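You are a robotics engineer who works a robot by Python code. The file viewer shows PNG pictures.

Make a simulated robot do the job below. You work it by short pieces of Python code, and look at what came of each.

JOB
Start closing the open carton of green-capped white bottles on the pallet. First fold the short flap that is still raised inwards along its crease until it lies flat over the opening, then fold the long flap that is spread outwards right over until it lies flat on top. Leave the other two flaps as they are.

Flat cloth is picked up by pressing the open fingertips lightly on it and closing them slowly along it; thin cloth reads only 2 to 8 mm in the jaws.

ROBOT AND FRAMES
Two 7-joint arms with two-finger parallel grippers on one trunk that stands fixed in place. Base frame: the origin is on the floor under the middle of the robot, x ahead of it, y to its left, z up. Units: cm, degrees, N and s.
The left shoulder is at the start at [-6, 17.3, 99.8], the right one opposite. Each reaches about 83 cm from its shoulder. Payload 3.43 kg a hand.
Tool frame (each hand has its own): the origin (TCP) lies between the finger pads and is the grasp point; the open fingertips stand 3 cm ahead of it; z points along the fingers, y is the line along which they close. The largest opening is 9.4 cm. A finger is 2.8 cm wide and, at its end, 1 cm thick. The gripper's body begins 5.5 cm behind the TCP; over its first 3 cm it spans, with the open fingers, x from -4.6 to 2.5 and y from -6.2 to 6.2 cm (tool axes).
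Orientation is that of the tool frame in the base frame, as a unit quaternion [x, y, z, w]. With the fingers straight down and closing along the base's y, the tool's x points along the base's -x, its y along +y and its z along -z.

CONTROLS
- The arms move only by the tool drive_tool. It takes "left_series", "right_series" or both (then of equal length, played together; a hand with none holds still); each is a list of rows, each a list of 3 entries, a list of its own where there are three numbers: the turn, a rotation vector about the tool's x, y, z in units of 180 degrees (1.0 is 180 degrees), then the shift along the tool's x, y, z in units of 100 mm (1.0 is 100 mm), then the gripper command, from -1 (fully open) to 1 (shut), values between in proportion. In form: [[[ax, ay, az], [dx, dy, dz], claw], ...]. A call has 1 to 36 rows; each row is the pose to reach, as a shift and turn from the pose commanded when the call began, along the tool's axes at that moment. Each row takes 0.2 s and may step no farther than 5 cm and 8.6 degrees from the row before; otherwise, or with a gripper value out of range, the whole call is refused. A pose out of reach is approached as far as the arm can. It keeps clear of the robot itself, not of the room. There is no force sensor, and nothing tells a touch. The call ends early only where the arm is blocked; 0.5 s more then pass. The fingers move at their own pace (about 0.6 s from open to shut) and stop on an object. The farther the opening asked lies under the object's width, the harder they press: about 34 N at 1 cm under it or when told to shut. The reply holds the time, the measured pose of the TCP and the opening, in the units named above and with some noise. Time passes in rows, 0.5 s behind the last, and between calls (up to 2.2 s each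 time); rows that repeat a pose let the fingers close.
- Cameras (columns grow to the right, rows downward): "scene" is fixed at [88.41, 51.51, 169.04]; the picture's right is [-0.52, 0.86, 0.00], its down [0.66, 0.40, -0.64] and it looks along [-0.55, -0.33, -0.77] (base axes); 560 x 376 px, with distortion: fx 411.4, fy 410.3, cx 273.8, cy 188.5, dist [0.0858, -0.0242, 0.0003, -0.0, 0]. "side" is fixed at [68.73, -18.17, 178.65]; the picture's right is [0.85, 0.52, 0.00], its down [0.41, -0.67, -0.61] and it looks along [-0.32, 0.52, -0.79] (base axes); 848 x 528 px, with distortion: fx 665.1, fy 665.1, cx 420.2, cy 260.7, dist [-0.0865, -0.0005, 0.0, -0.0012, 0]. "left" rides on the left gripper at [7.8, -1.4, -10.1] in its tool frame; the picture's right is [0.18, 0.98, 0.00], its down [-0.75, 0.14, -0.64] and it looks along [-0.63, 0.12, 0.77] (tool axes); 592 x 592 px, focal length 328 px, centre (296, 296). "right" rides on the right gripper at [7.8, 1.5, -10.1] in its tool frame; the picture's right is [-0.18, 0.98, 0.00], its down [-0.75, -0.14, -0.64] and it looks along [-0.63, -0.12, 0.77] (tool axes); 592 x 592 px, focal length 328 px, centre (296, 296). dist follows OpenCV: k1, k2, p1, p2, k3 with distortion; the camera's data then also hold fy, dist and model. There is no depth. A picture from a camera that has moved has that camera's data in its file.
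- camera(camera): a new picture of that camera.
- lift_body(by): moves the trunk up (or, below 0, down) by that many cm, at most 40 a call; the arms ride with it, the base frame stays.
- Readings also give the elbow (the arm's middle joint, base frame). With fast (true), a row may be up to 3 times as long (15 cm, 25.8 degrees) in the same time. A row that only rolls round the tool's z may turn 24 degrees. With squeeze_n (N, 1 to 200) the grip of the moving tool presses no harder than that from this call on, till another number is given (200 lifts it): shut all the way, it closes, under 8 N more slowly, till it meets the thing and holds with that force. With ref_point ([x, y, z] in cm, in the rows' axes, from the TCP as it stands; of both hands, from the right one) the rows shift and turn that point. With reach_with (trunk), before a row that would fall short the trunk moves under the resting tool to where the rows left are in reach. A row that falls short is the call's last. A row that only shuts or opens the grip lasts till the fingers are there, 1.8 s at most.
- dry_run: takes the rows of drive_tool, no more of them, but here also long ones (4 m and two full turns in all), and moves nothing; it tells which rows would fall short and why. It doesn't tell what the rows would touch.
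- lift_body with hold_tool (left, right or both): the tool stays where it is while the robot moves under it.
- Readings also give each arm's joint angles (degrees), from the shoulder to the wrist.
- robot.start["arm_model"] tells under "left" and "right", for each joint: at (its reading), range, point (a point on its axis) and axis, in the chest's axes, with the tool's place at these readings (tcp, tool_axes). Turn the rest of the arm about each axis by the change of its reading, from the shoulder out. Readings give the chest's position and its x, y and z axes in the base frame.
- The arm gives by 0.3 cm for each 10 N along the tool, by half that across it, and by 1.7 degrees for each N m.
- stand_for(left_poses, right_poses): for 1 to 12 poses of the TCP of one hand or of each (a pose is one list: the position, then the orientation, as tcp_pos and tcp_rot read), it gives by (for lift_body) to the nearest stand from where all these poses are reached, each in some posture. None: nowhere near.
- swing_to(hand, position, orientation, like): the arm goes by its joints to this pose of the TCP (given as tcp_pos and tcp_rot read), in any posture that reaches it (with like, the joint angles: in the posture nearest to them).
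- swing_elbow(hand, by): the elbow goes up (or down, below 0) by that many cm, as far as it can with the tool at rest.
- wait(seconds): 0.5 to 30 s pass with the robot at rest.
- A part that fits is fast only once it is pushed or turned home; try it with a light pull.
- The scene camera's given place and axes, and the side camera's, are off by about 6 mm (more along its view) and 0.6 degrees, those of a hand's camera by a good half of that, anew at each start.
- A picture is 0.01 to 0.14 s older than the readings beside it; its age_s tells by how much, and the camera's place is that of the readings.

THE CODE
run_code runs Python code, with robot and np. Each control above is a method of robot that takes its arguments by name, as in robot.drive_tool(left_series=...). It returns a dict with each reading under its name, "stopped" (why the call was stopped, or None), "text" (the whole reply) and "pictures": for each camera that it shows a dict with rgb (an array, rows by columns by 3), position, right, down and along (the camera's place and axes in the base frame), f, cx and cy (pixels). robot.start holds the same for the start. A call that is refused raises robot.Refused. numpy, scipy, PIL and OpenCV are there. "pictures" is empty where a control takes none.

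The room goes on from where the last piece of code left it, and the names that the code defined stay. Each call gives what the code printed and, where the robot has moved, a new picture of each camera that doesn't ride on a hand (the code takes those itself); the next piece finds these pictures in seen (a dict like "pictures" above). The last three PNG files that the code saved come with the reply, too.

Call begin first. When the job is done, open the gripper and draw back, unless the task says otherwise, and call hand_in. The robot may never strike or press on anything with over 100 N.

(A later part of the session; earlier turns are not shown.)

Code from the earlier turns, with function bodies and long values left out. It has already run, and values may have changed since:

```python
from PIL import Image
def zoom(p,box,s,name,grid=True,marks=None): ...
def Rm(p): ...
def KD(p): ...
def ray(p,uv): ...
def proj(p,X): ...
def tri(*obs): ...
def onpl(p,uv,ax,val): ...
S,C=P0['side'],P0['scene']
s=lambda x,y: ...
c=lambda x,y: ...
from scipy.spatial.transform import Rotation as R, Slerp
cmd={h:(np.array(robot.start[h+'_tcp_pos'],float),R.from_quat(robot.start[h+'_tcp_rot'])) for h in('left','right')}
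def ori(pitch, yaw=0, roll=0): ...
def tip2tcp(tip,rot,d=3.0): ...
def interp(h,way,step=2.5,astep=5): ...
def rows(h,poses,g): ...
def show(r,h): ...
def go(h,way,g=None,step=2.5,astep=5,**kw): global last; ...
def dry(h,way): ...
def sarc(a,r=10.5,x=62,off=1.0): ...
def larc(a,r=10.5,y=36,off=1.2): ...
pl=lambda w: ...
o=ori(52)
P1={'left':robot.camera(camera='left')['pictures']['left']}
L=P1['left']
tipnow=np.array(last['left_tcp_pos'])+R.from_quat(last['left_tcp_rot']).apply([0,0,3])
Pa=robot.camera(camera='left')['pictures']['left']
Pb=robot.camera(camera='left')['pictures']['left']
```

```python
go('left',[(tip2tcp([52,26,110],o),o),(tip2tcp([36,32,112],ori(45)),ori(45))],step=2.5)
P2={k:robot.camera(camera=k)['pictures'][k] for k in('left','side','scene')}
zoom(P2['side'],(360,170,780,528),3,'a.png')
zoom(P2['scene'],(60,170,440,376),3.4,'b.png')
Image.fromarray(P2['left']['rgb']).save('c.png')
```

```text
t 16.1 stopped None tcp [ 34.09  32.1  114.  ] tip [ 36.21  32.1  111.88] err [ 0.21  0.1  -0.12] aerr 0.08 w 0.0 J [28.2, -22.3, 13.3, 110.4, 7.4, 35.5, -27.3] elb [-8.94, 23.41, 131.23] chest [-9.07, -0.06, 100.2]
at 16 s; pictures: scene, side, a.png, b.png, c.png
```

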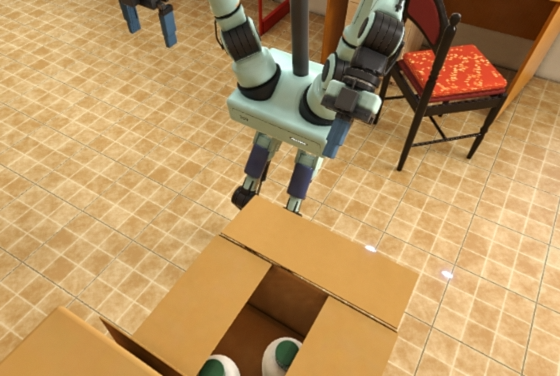

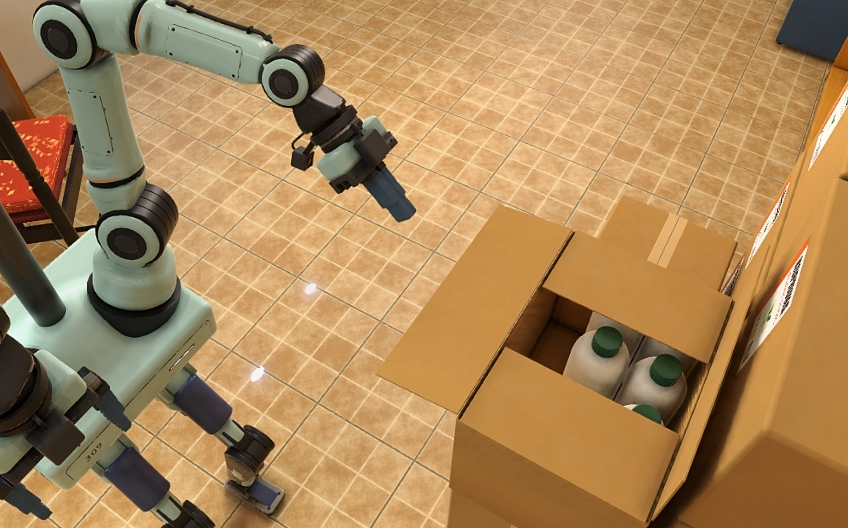

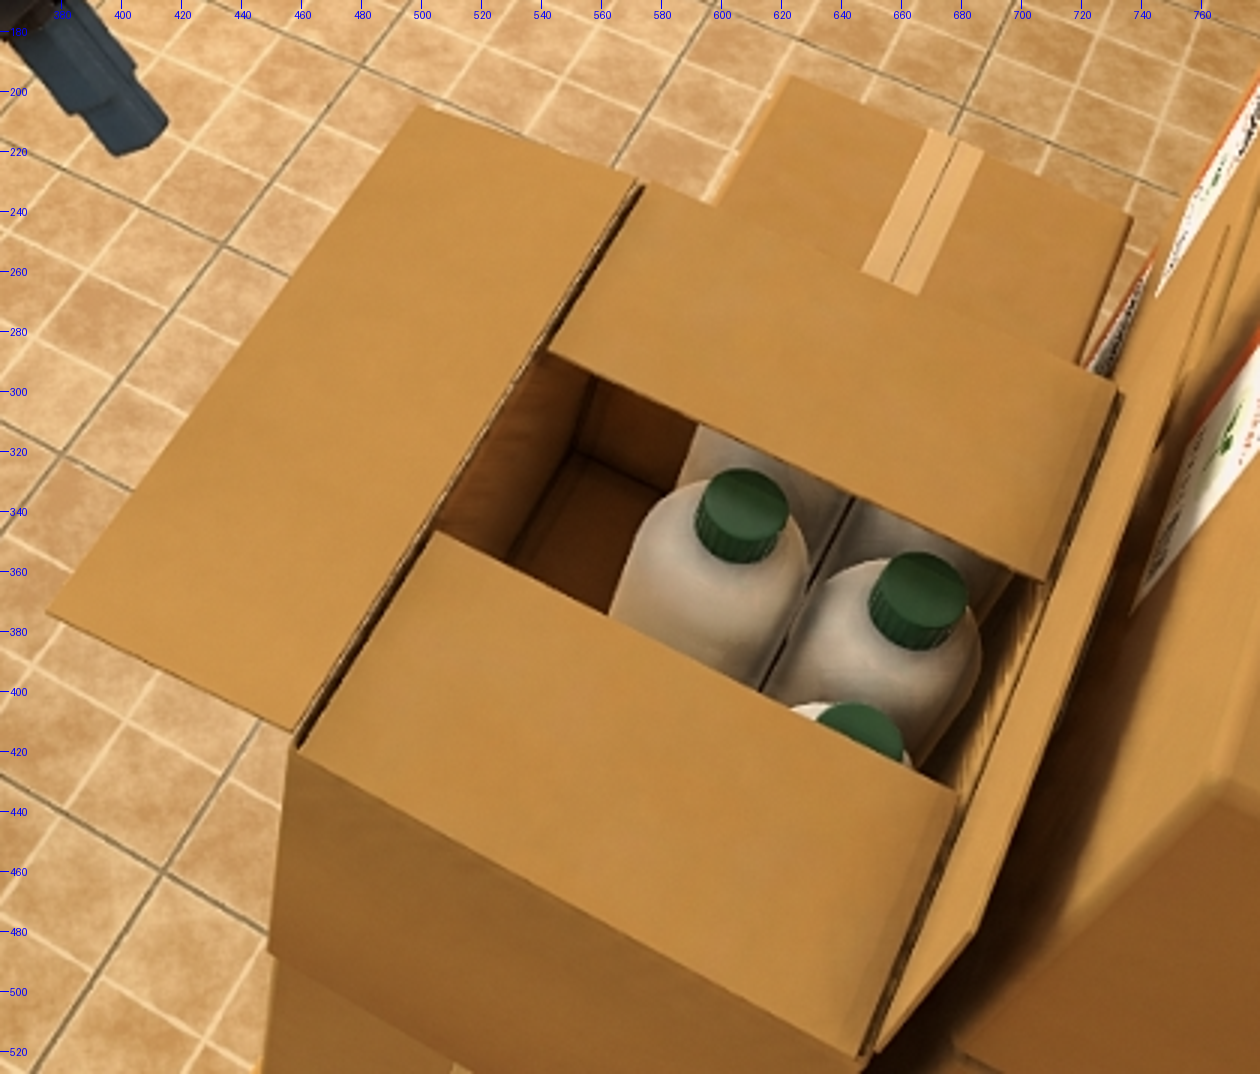

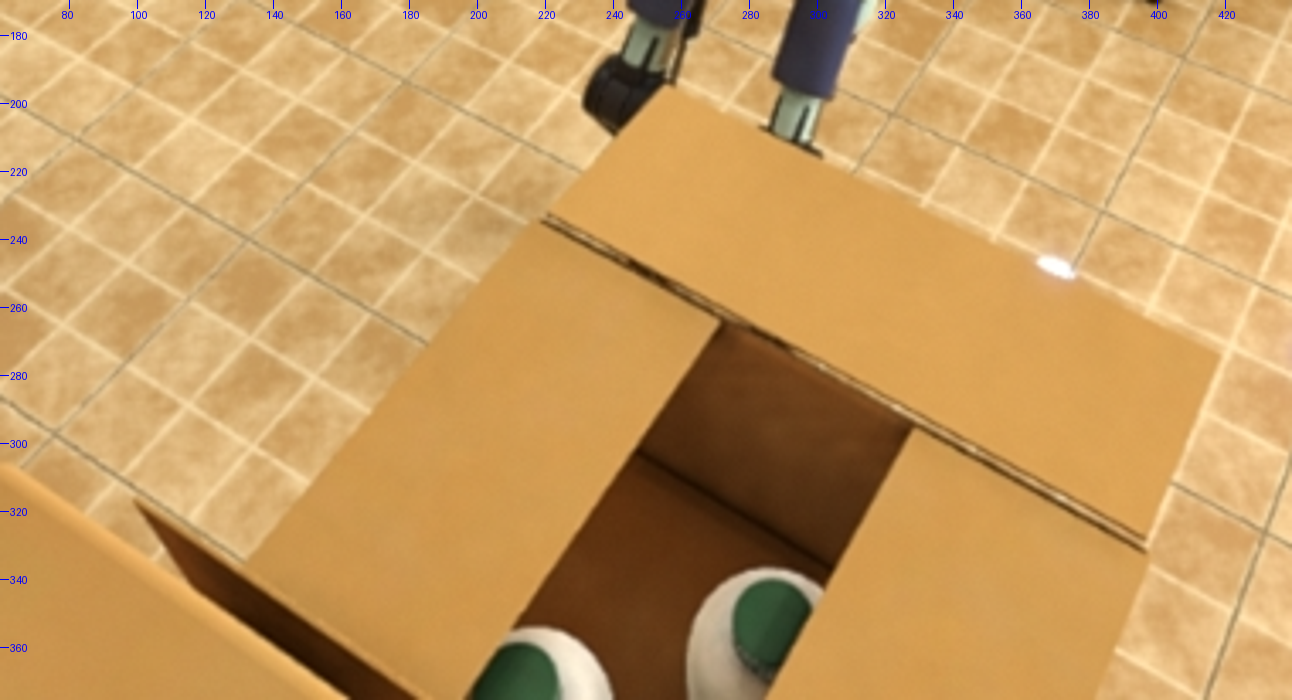

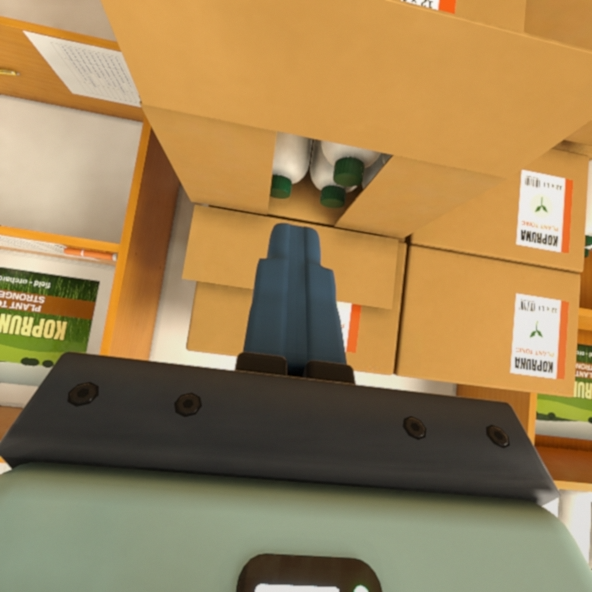

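```python
S2,C2=P2['side'],P2['scene']
for n,a,b in [('L out R',s(46,611),c(665,82)),('L out L',s(417,104),c(1224,356)),('short free near',s(435,531),c(722,322)),('short hinge near',s(297,749),c(540,222))]:
    print(n,tri((S2,a),(C2,b)))
p,q=np.array(last['left_tcp_pos']),R.from_quat(last['left_tcp_rot'])
pts=[p+q.apply(v) for v in([7.8,-1.4,-10.1],[10.8,-1.4,-10.1],[13.8,-1.4,-10.1],[0,0,3],[0,0,0])]
zoom(S2,(250,60,450,240),5,'a.png',marks=proj(S2,pts))
way2=[(tip2tcp([34,36,103],ori(35)),ori(35)),(tip2tcp([35,36,91.5],ori(22)),ori(22)),(tip2tcp([42.5,36,91],ori(22)),ori(22))]+[(tip2tcp(larc(a),ori(p)),ori(p)) for a,p in((185,22),(150,22),(120,25),(90,30),(60,38),(30,48),(0,55))]
dry('left',way2)
```

```text
L out R (array([39.7 , 16.82, 95.15]), [0.15, 0.15])
L out L (array([39.34, 55.63, 94.09]), [0.12, 0.12])
short free near (array([53.51, 29.86, 95.69]), [0.05, 0.05])
short hinge near (array([53.43, 16.58, 95.79]), [0.04, 0.04])
every row is in reach
at 16 s; pictures: scene, side, a.png
```

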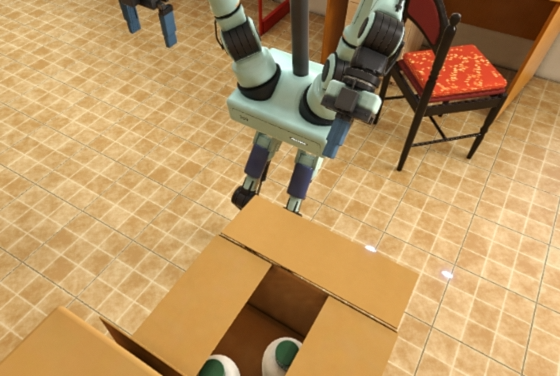

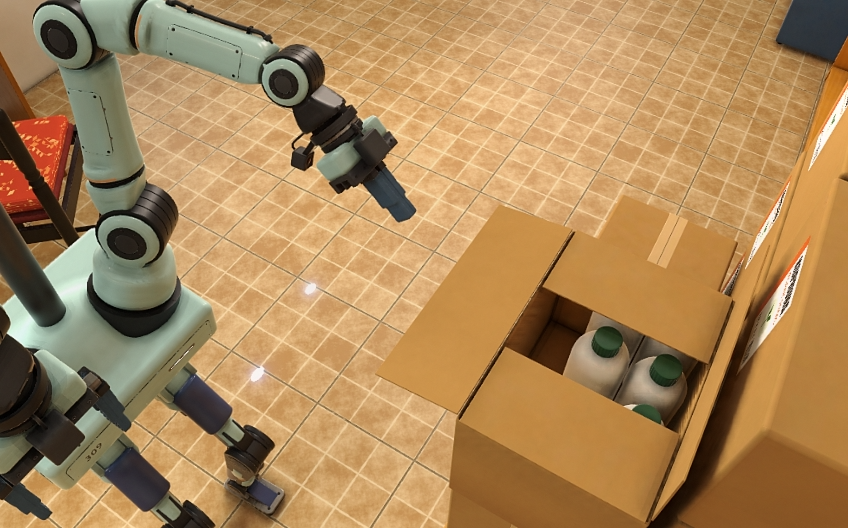

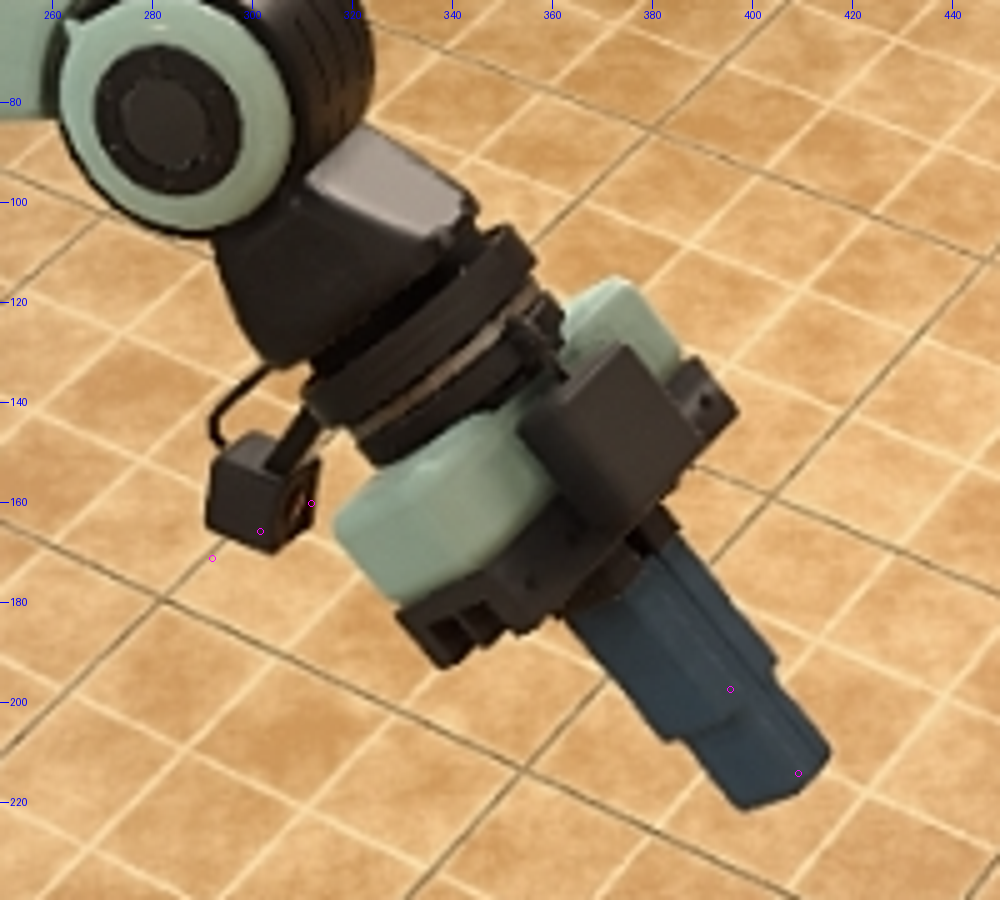

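```python
go('left',[(tip2tcp([34,36,103],ori(35)),ori(35)),(tip2tcp([35,36,90.5],ori(22)),ori(22))],step=2.5)
Pa=robot.camera(camera='left')['pictures']['left']
go('left',[(tip2tcp([42.5,36,90],ori(22)),ori(22))],step=1.5)
Pb=robot.camera(camera='left')['pictures']['left']
Image.fromarray(np.hstack([Pa['rgb'],Pb['rgb']])).save('a.png')
```

```text
t 18.9 stopped None tcp [32.29 36.06 91.65] tip [35.07 36.06 90.53] err [0.07 0.06 0.03] aerr 0.12 w 0.0 J [-64.5, -49.6, -85.2, 142.4, 2.7, -28.3, -73.7] elb [-11.42, 46.86, 112.85] chest [-8.87, -0.0, 100.27]
t 20.6 stopped None tcp [39.73 36.13 91.15] tip [42.51 36.13 90.02] err [0.01 0.13 0.03] aerr 0.17 w 0.0 J [-82.4, -46.3, -94.5, 130.0, 6.1, -29.3, -72.6] elb [-3.73, 46.97, 112.26] chest [-8.87, 0.02, 100.27]
at 21 s; pictures: scene, side, a.png
```

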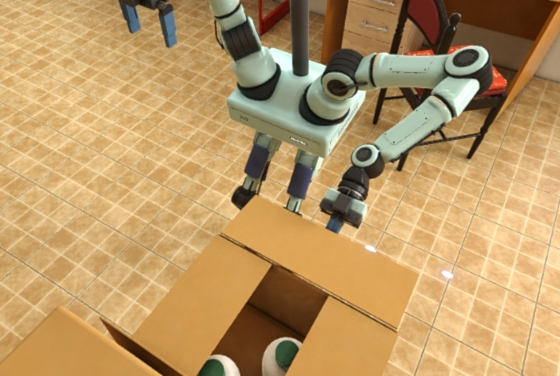

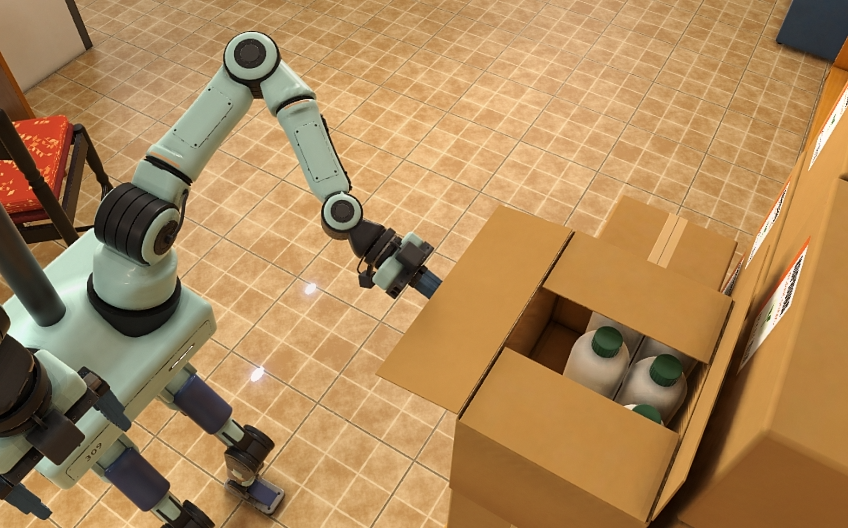

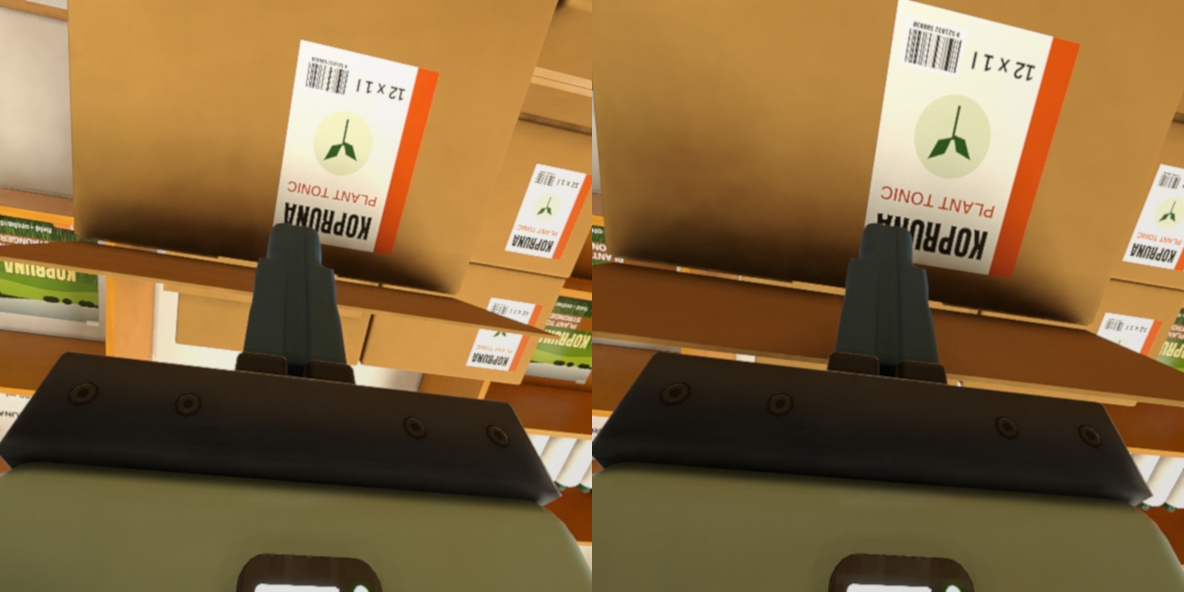

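```python
pit=lambda a:float(np.interp(a,[0,30,60,90,120,150,200],[53,47,38,30,24,22,22]))
def lw(angs,**k): return [(tip2tcp(larc(a,**k),ori(pit(a))),ori(pit(a))) for a in angs]
r=dry('left',lw(range(195,-1,-15)))
if 'every row' in r['text']:
    go('left',lw(range(195,89,-7)),step=1.6)
    Pa=robot.camera(camera='left')['pictures']['left']
    Image.fromarray(Pa['rgb']).save('a.png')
```

```text
left hand would fall short: row 12, 13, 14 (row 12: joint 1 at its end (1 is at the shoulder); short by 2.4 cm and 4.0 degrees; another posture of the arm reaches the last pose; with reach_with the robot looks for a place from which the rows are in reach)
at 21 s; pictures: scene, side
```

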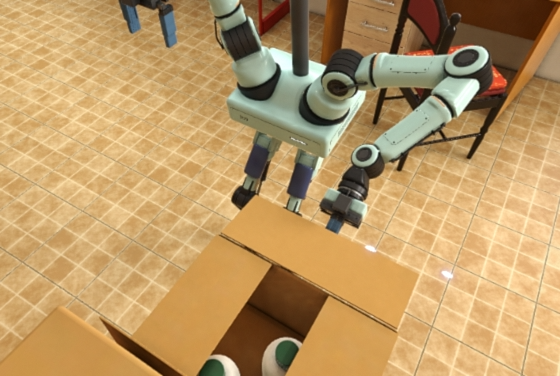

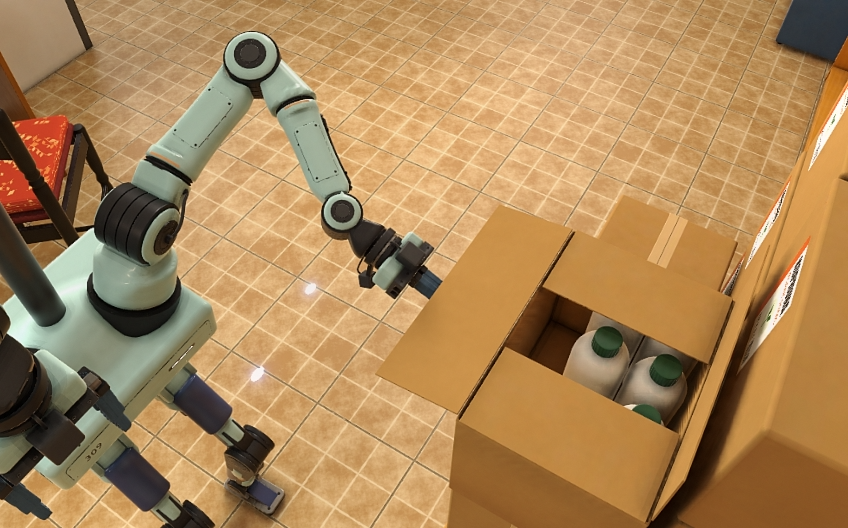

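```python
go('left',lw(range(195,124,-7)),step=1.6)
Pa=robot.camera(camera='left')['pictures']['left']
Image.fromarray(Pa['rgb']).save('a.png')
```

```text
t 23.5 stopped None tcp [ 43.45  36.01 104.82] tip [ 46.2   36.01 103.63] err [0.2  0.01 0.  ] aerr 0.25 w 0.0 J [-68.9, -21.2, -75.9, 117.7, 25.8, -9.7, -66.3] elb [-3.18, 38.41, 124.22] chest [-8.87, 0.01, 100.27]
at 24 s; pictures: scene, side, a.png
```

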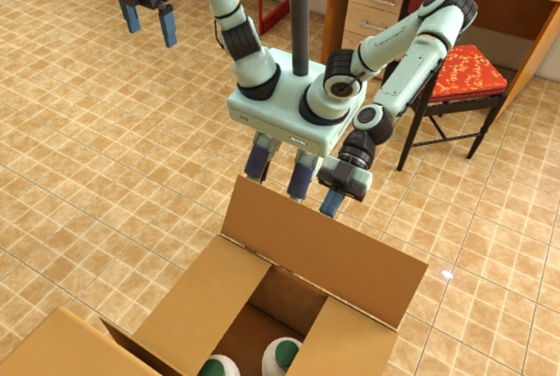

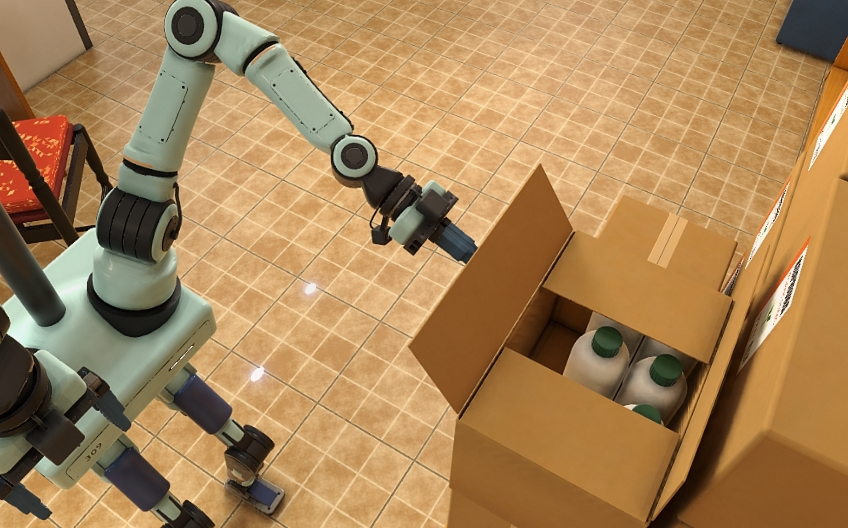

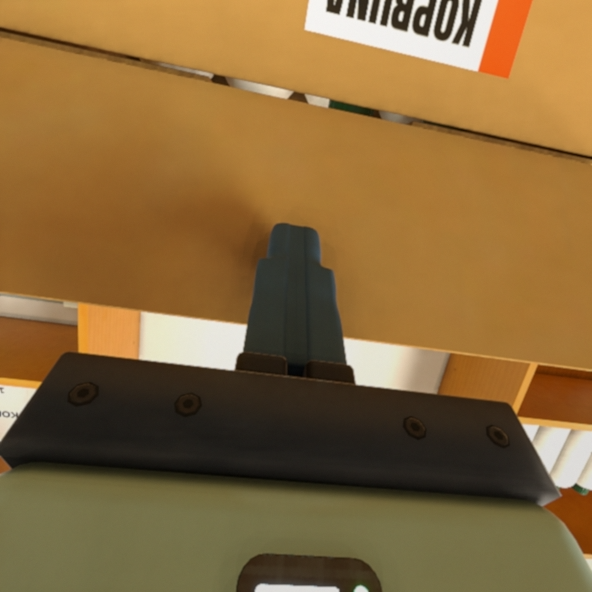

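```python
last=robot.swing_elbow(hand='left',by=6); show(last,'left'); print(last['text'][:300])
r=dry('left',lw(range(120,-1,-5)))
```

```text
t 26.1 stopped None tcp [ 43.46  36.02 104.79] tip [ 46.21  36.02 103.6 ] err [ 0.21  0.02 -0.03] aerr 0.25 w 0.0 J [-25.7, -3.6, -46.0, 117.6, -55.3, -17.0, 27.0] elb [-0.07, 30.44, 128.95] chest [-8.99, 0.16, 100.23]
time_s: 26.1
left_tcp_pos: [43.46, 36.02, 104.79]
left_tcp_rot: [0.0, 0.836, 0.0, 0.549]
left_grip_width: 0.0
left_joint angles: [-25.7, -3.6, -46.0, 117.6, -55.3, -17.0, 27.0]
left_elbow: [-0.07, 30.44, 128.95]
right_tcp_pos: [29.11, -15.86, 120.79]
right_tcp_rot: [0.0, 1.0, 0.0, 0.0]
right_grip_wi
every row is in reach
at 26 s; pictures: scene, side
```

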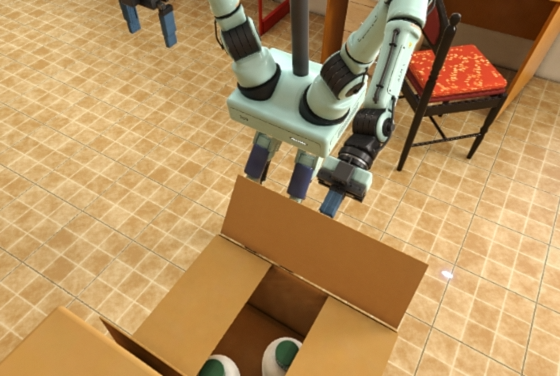

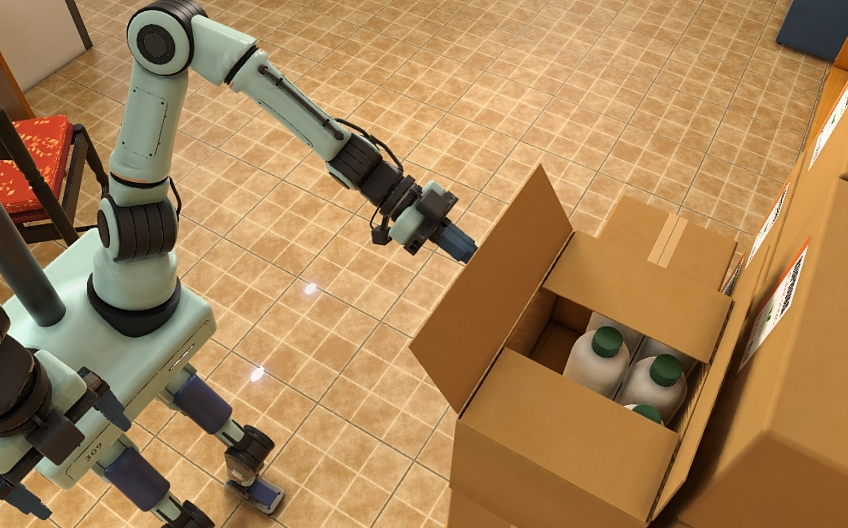

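```python
ok=go('left',lw(range(120,59,-6)),step=1.6)
if ok:
    r=dry('left',lw(range(55,-1,-5)))
    if 'every row' in r['text']: go('left',lw(range(55,14,-5)),step=1.6)
Pa=robot.camera(camera='left')['pictures']['left']
Image.fromarray(Pa['rgb']).save('a.png')
```

```text
t 28.8 stopped None tcp [ 54.95  36.03 107.3 ] tip [ 57.31  36.03 105.45] err [0.1  0.03 0.06] aerr 0.19 w 0.0 J [-28.8, 23.7, -58.6, 78.6, -129.7, -30.8, 122.5] elb [12.44, 23.19, 125.54] chest [-9.01, 0.16, 100.2]
every row is in reach
t 31.0 stopped None tcp [ 61.03  36.11 102.02] tip [62.95 36.11 99.72] err [0.13 0.11 0.15] aerr 0.12 w 0.0 J [-12.6, 45.8, -60.1, 46.0, -130.2, -52.6, 141.3] elb [20.85, 22.65, 116.5] chest [-8.99, 0.16, 100.2]
at 31 s; pictures: scene, side, a.png
```

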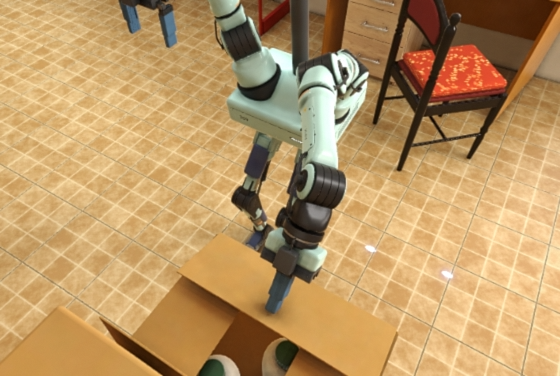

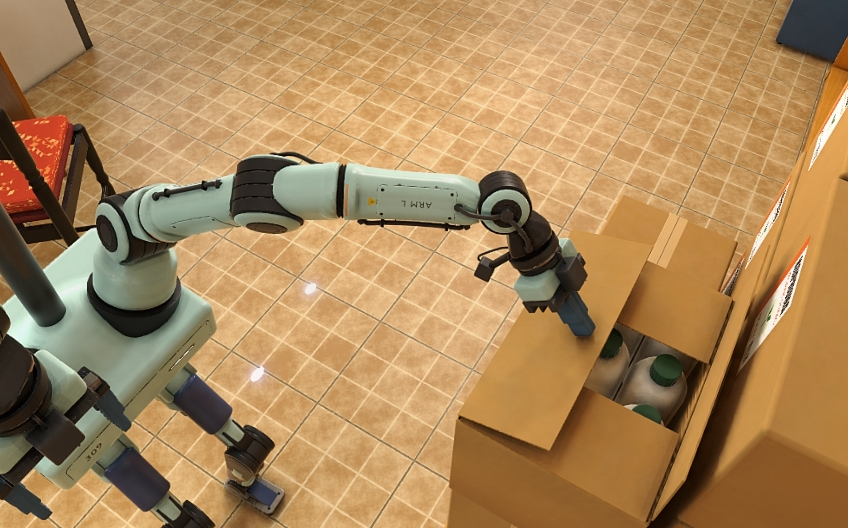

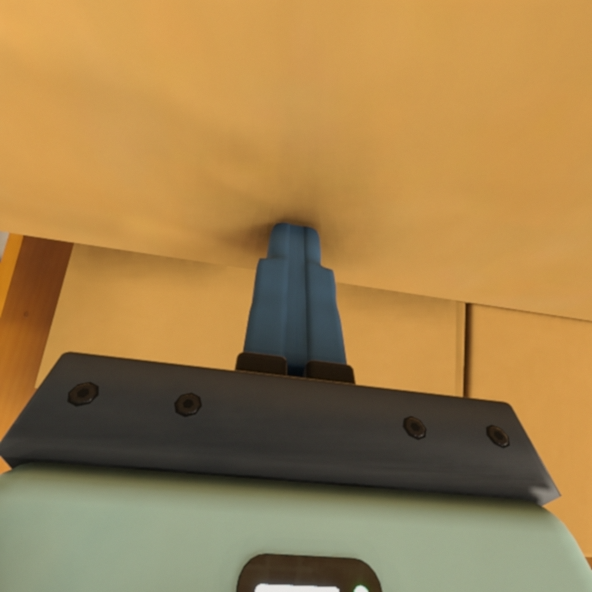

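```python
for angs in ([11,7,4],[2],[0.5]):
    go('left',lw(angs),step=0.8)
    if last['left_tcp_pos'][2]-cmd['left'][0][2]>0.4: break
P3={k:robot.camera(camera=k)['pictures'][k] for k in('left','side','scene')}
zoom(P3['side'],(360,170,780,528),3,'a.png')
zoom(P3['scene'],(60,170,440,376),3.4,'b.png')
```

```text
t 32.1 stopped None tcp [61.7  36.22 99.99] tip [63.54 36.22 97.62] err [ 0.15  0.22 -0.01] aerr 0.12 w 0.0 J [-9.6, 49.1, -59.9, 41.5, -129.9, -54.9, 143.1] elb [22.06, 23.04, 114.61] chest [-9.01, 0.16, 100.2]
t 32.8 stopped None tcp [61.7  36.1  99.75] tip [63.52 36.09 97.36] err [0.07 0.1  0.1 ] aerr 0.15 w 0.0 J [-9.1, 49.6, -59.8, 40.8, -129.7, -55.4, 143.6] elb [22.37, 23.04, 114.14] chest [-9.0, 0.16, 100.2]
t 33.4 stopped None tcp [61.72 36.26 99.31] tip [63.54 36.26 96.92] err [ 0.04  0.26 -0.07] aerr 0.26 w 0.0 J [-8.8, 49.9, -59.7, 40.6, -129.5, -55.2, 143.5] elb [22.52, 23.11, 114.06] chest [-9.0, 0.16, 100.2]
at 33 s; pictures: scene, side, a.png, b.png
```

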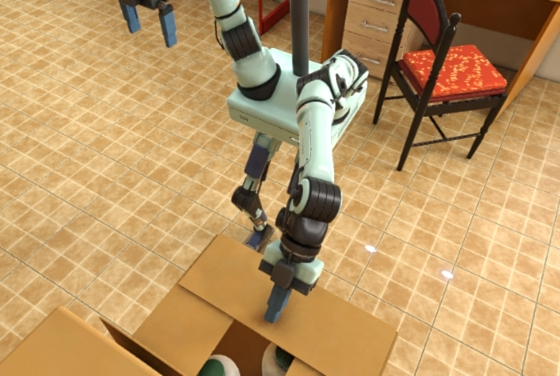

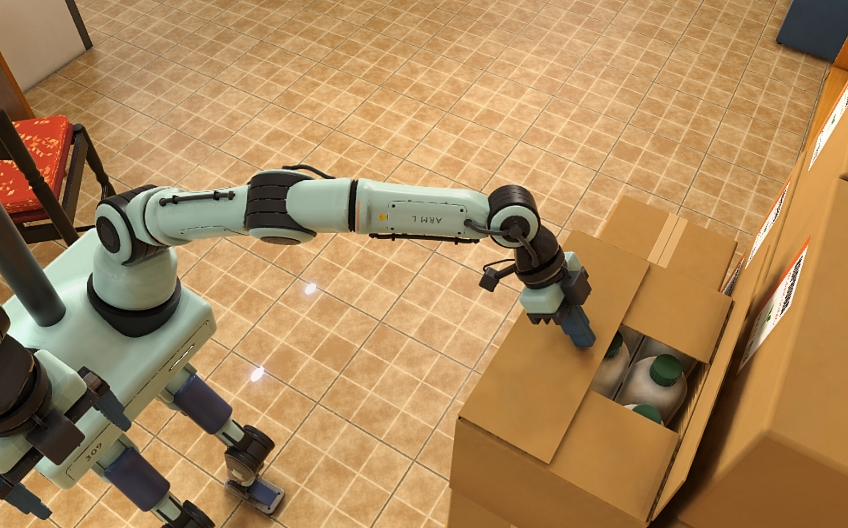

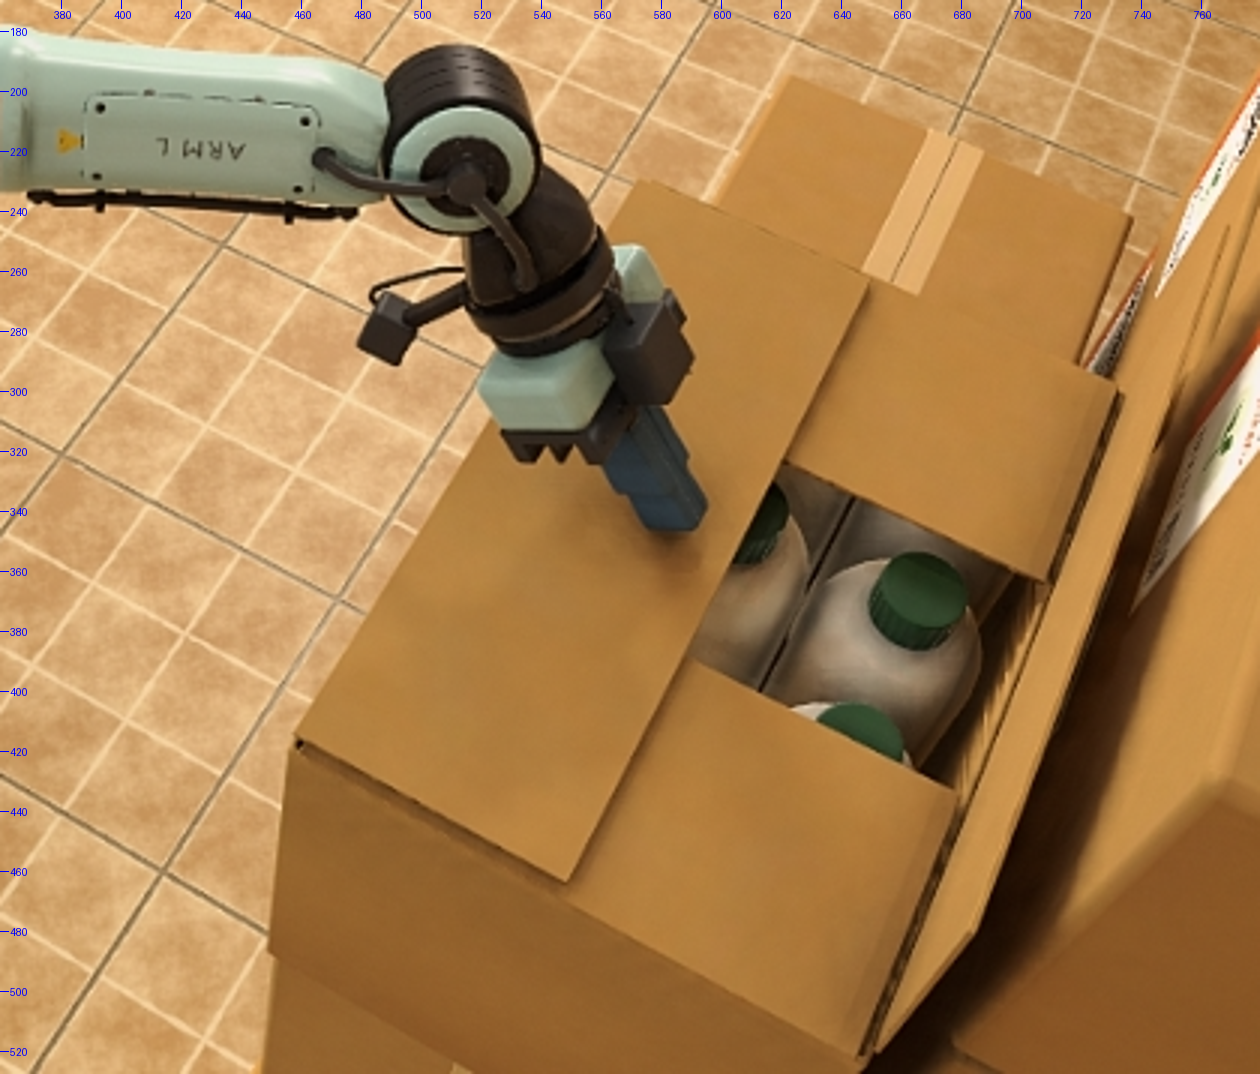

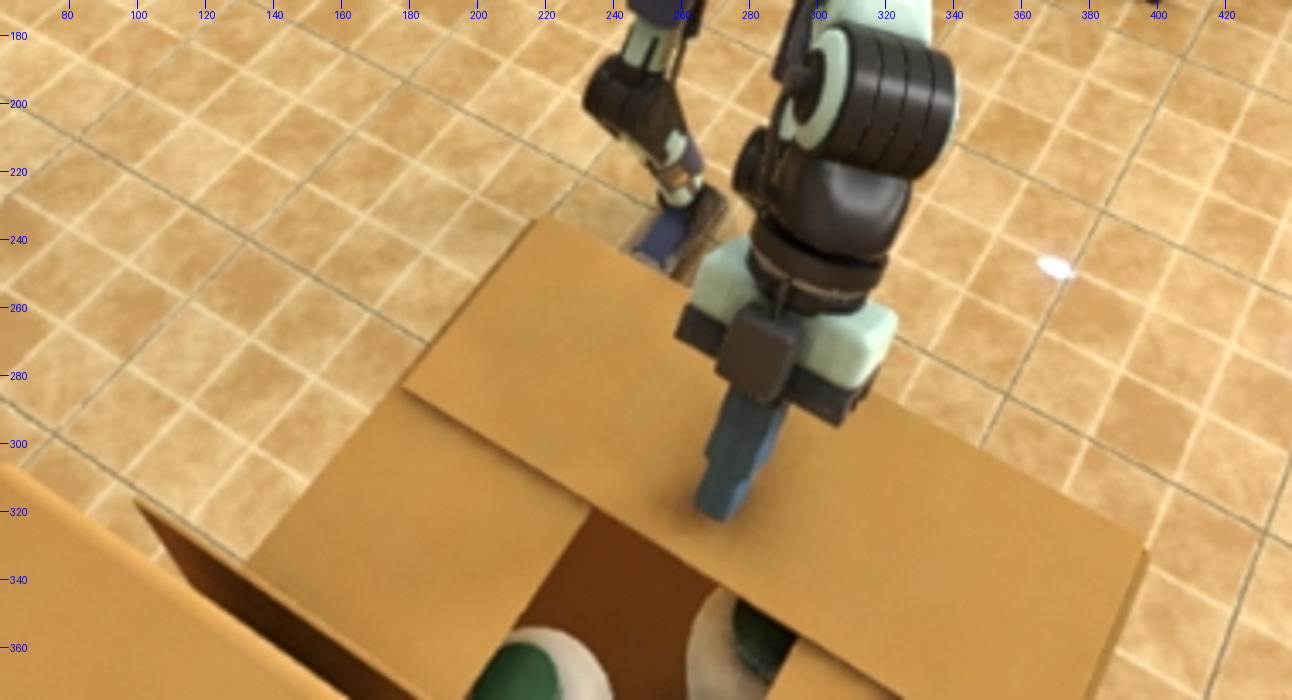

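```python
print('free R',tri((P3['side'],s(567,882)),(P3['scene'],c(402,385))),'hinge R',tri((P3['side'],s(296,737)),(P3['scene'],c(541,213))))
for angs in ([-1.2],[-2.8]):
    go('left',lw(angs),step=0.8)
    if last['left_tcp_pos'][2]-cmd['left'][0][2]>0.2: break
o=cmd['left'][1]
go('left',[(tip2tcp([62.5,36,101],o),o),(tip2tcp([54,36,109],ori(48)),ori(48))],step=1.5)
P4={k:robot.camera(camera=k)['pictures'][k] for k in('left','side','scene')}
zoom(P4['side'],(360,170,780,528),3,'a.png')
zoom(P4['scene'],(60,170,440,376),3.4,'b.png')
Image.fromarray(P4['left']['rgb']).save('c.png')
```

```text
free R (array([66.51, 16.84, 96.62]), [0.03, 0.03]) hinge R (array([53.28, 16.67, 96.69]), [0.03, 0.03])
t 34.1 stopped None tcp [61.65 36.14 99.31] tip [63.46 36.16 96.92] err [-0.07  0.14  0.23] aerr 0.41 w 0.0 J [-9.4, 49.8, -60.0, 41.4, -129.8, -54.9, 143.2] elb [22.44, 22.78, 114.76] chest [-9.09, 0.0, 100.25]
t 36.8 stopped None tcp [ 51.89  36.09 111.27] tip [ 53.9   36.1  109.04] err [-0.1   0.09  0.04] aerr 0.15 w 0.0 J [-36.0, 24.9, -70.5, 69.8, -143.3, -48.6, 138.7] elb [11.96, 21.87, 126.46] chest [-8.84, 0.03, 100.36]
at 37 s; pictures: scene, side, a.png, b.png, c.png
```

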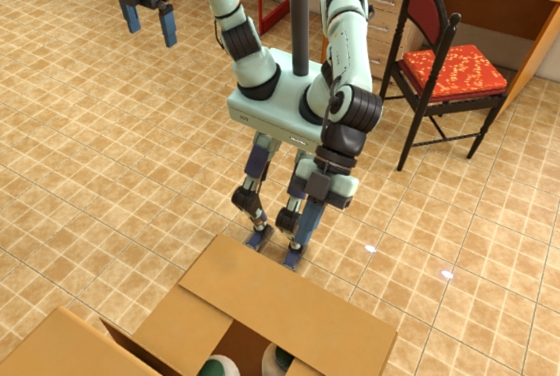

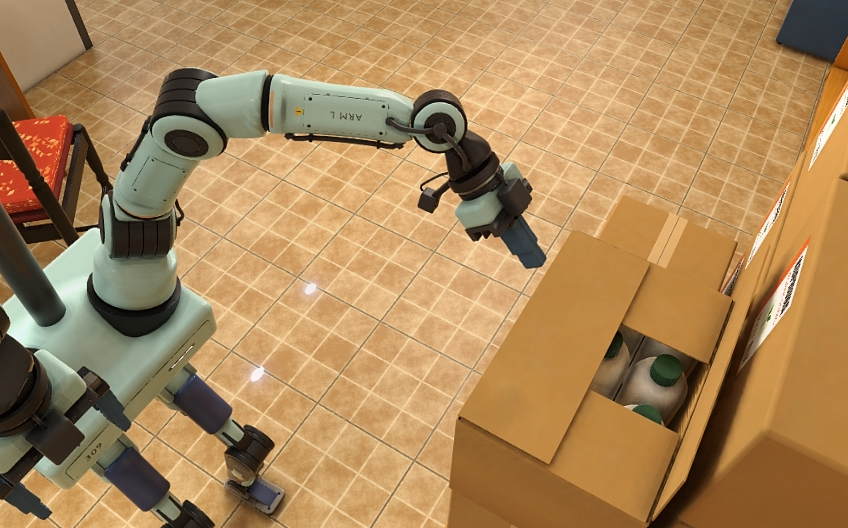

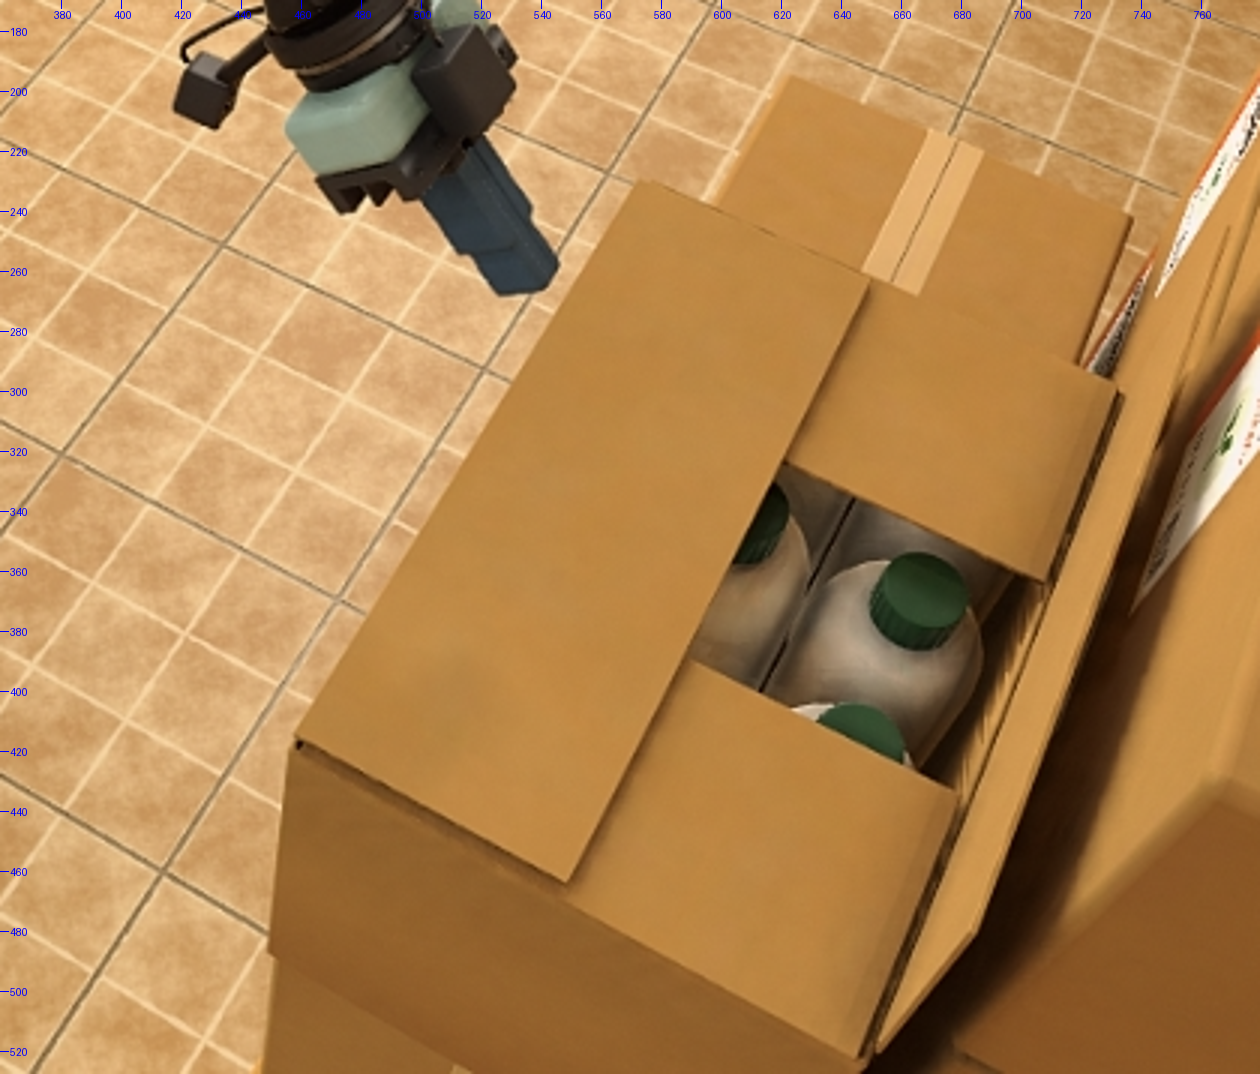

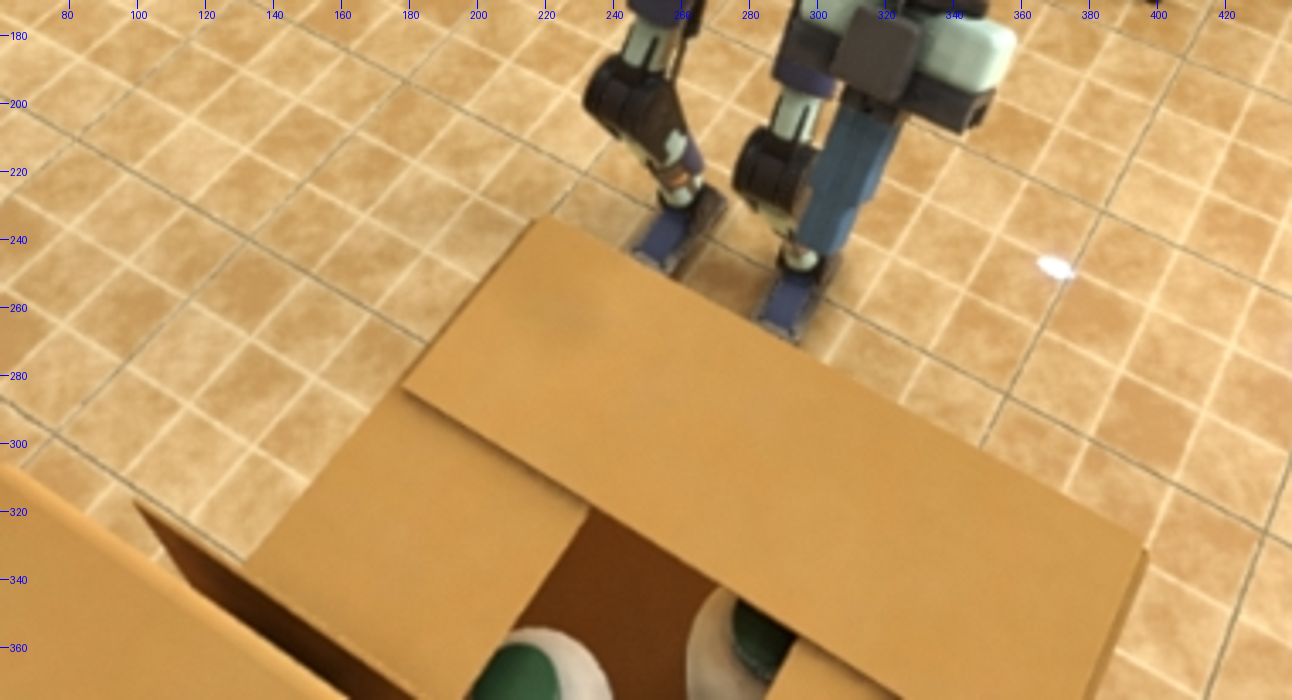

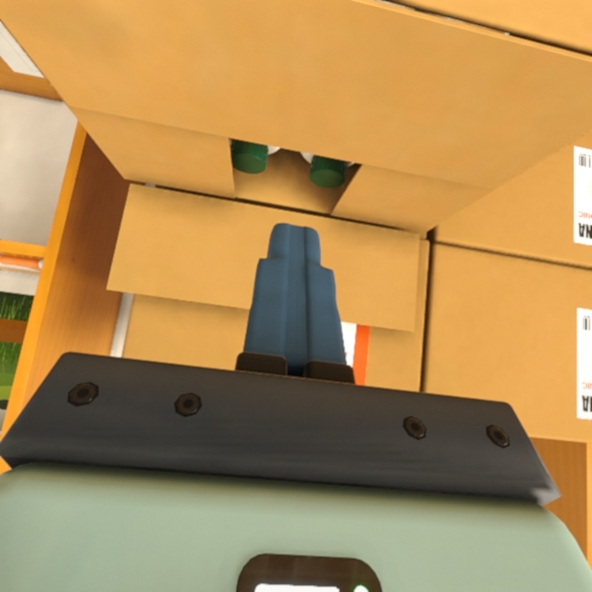

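```python
go('left',[(tip2tcp([38,34,118],ori(55)),ori(55))],g=-1,step=2.5)
robot.wait(seconds=8)
P5={k:robot.camera(camera=k)['pictures'][k] for k in('side','scene')}
zoom(P5['side'],(360,170,780,528),3,'a.png')
zoom(P5['scene'],(60,170,440,376),3.4,'b.png')
```

```text
t 39.0 stopped None tcp [ 36.25  34.3  120.5 ] tip [ 37.98  34.3  118.05] err [-0.03  0.3   0.04] aerr 0.2 w 9.4 J [-85.0, 29.5, -131.3, 83.2, -140.7, -70.3, 133.4] elb [2.46, 14.54, 130.97] chest [-8.96, -0.03, 100.13]
at 47 s; pictures: scene, side, a.png, b.png
```

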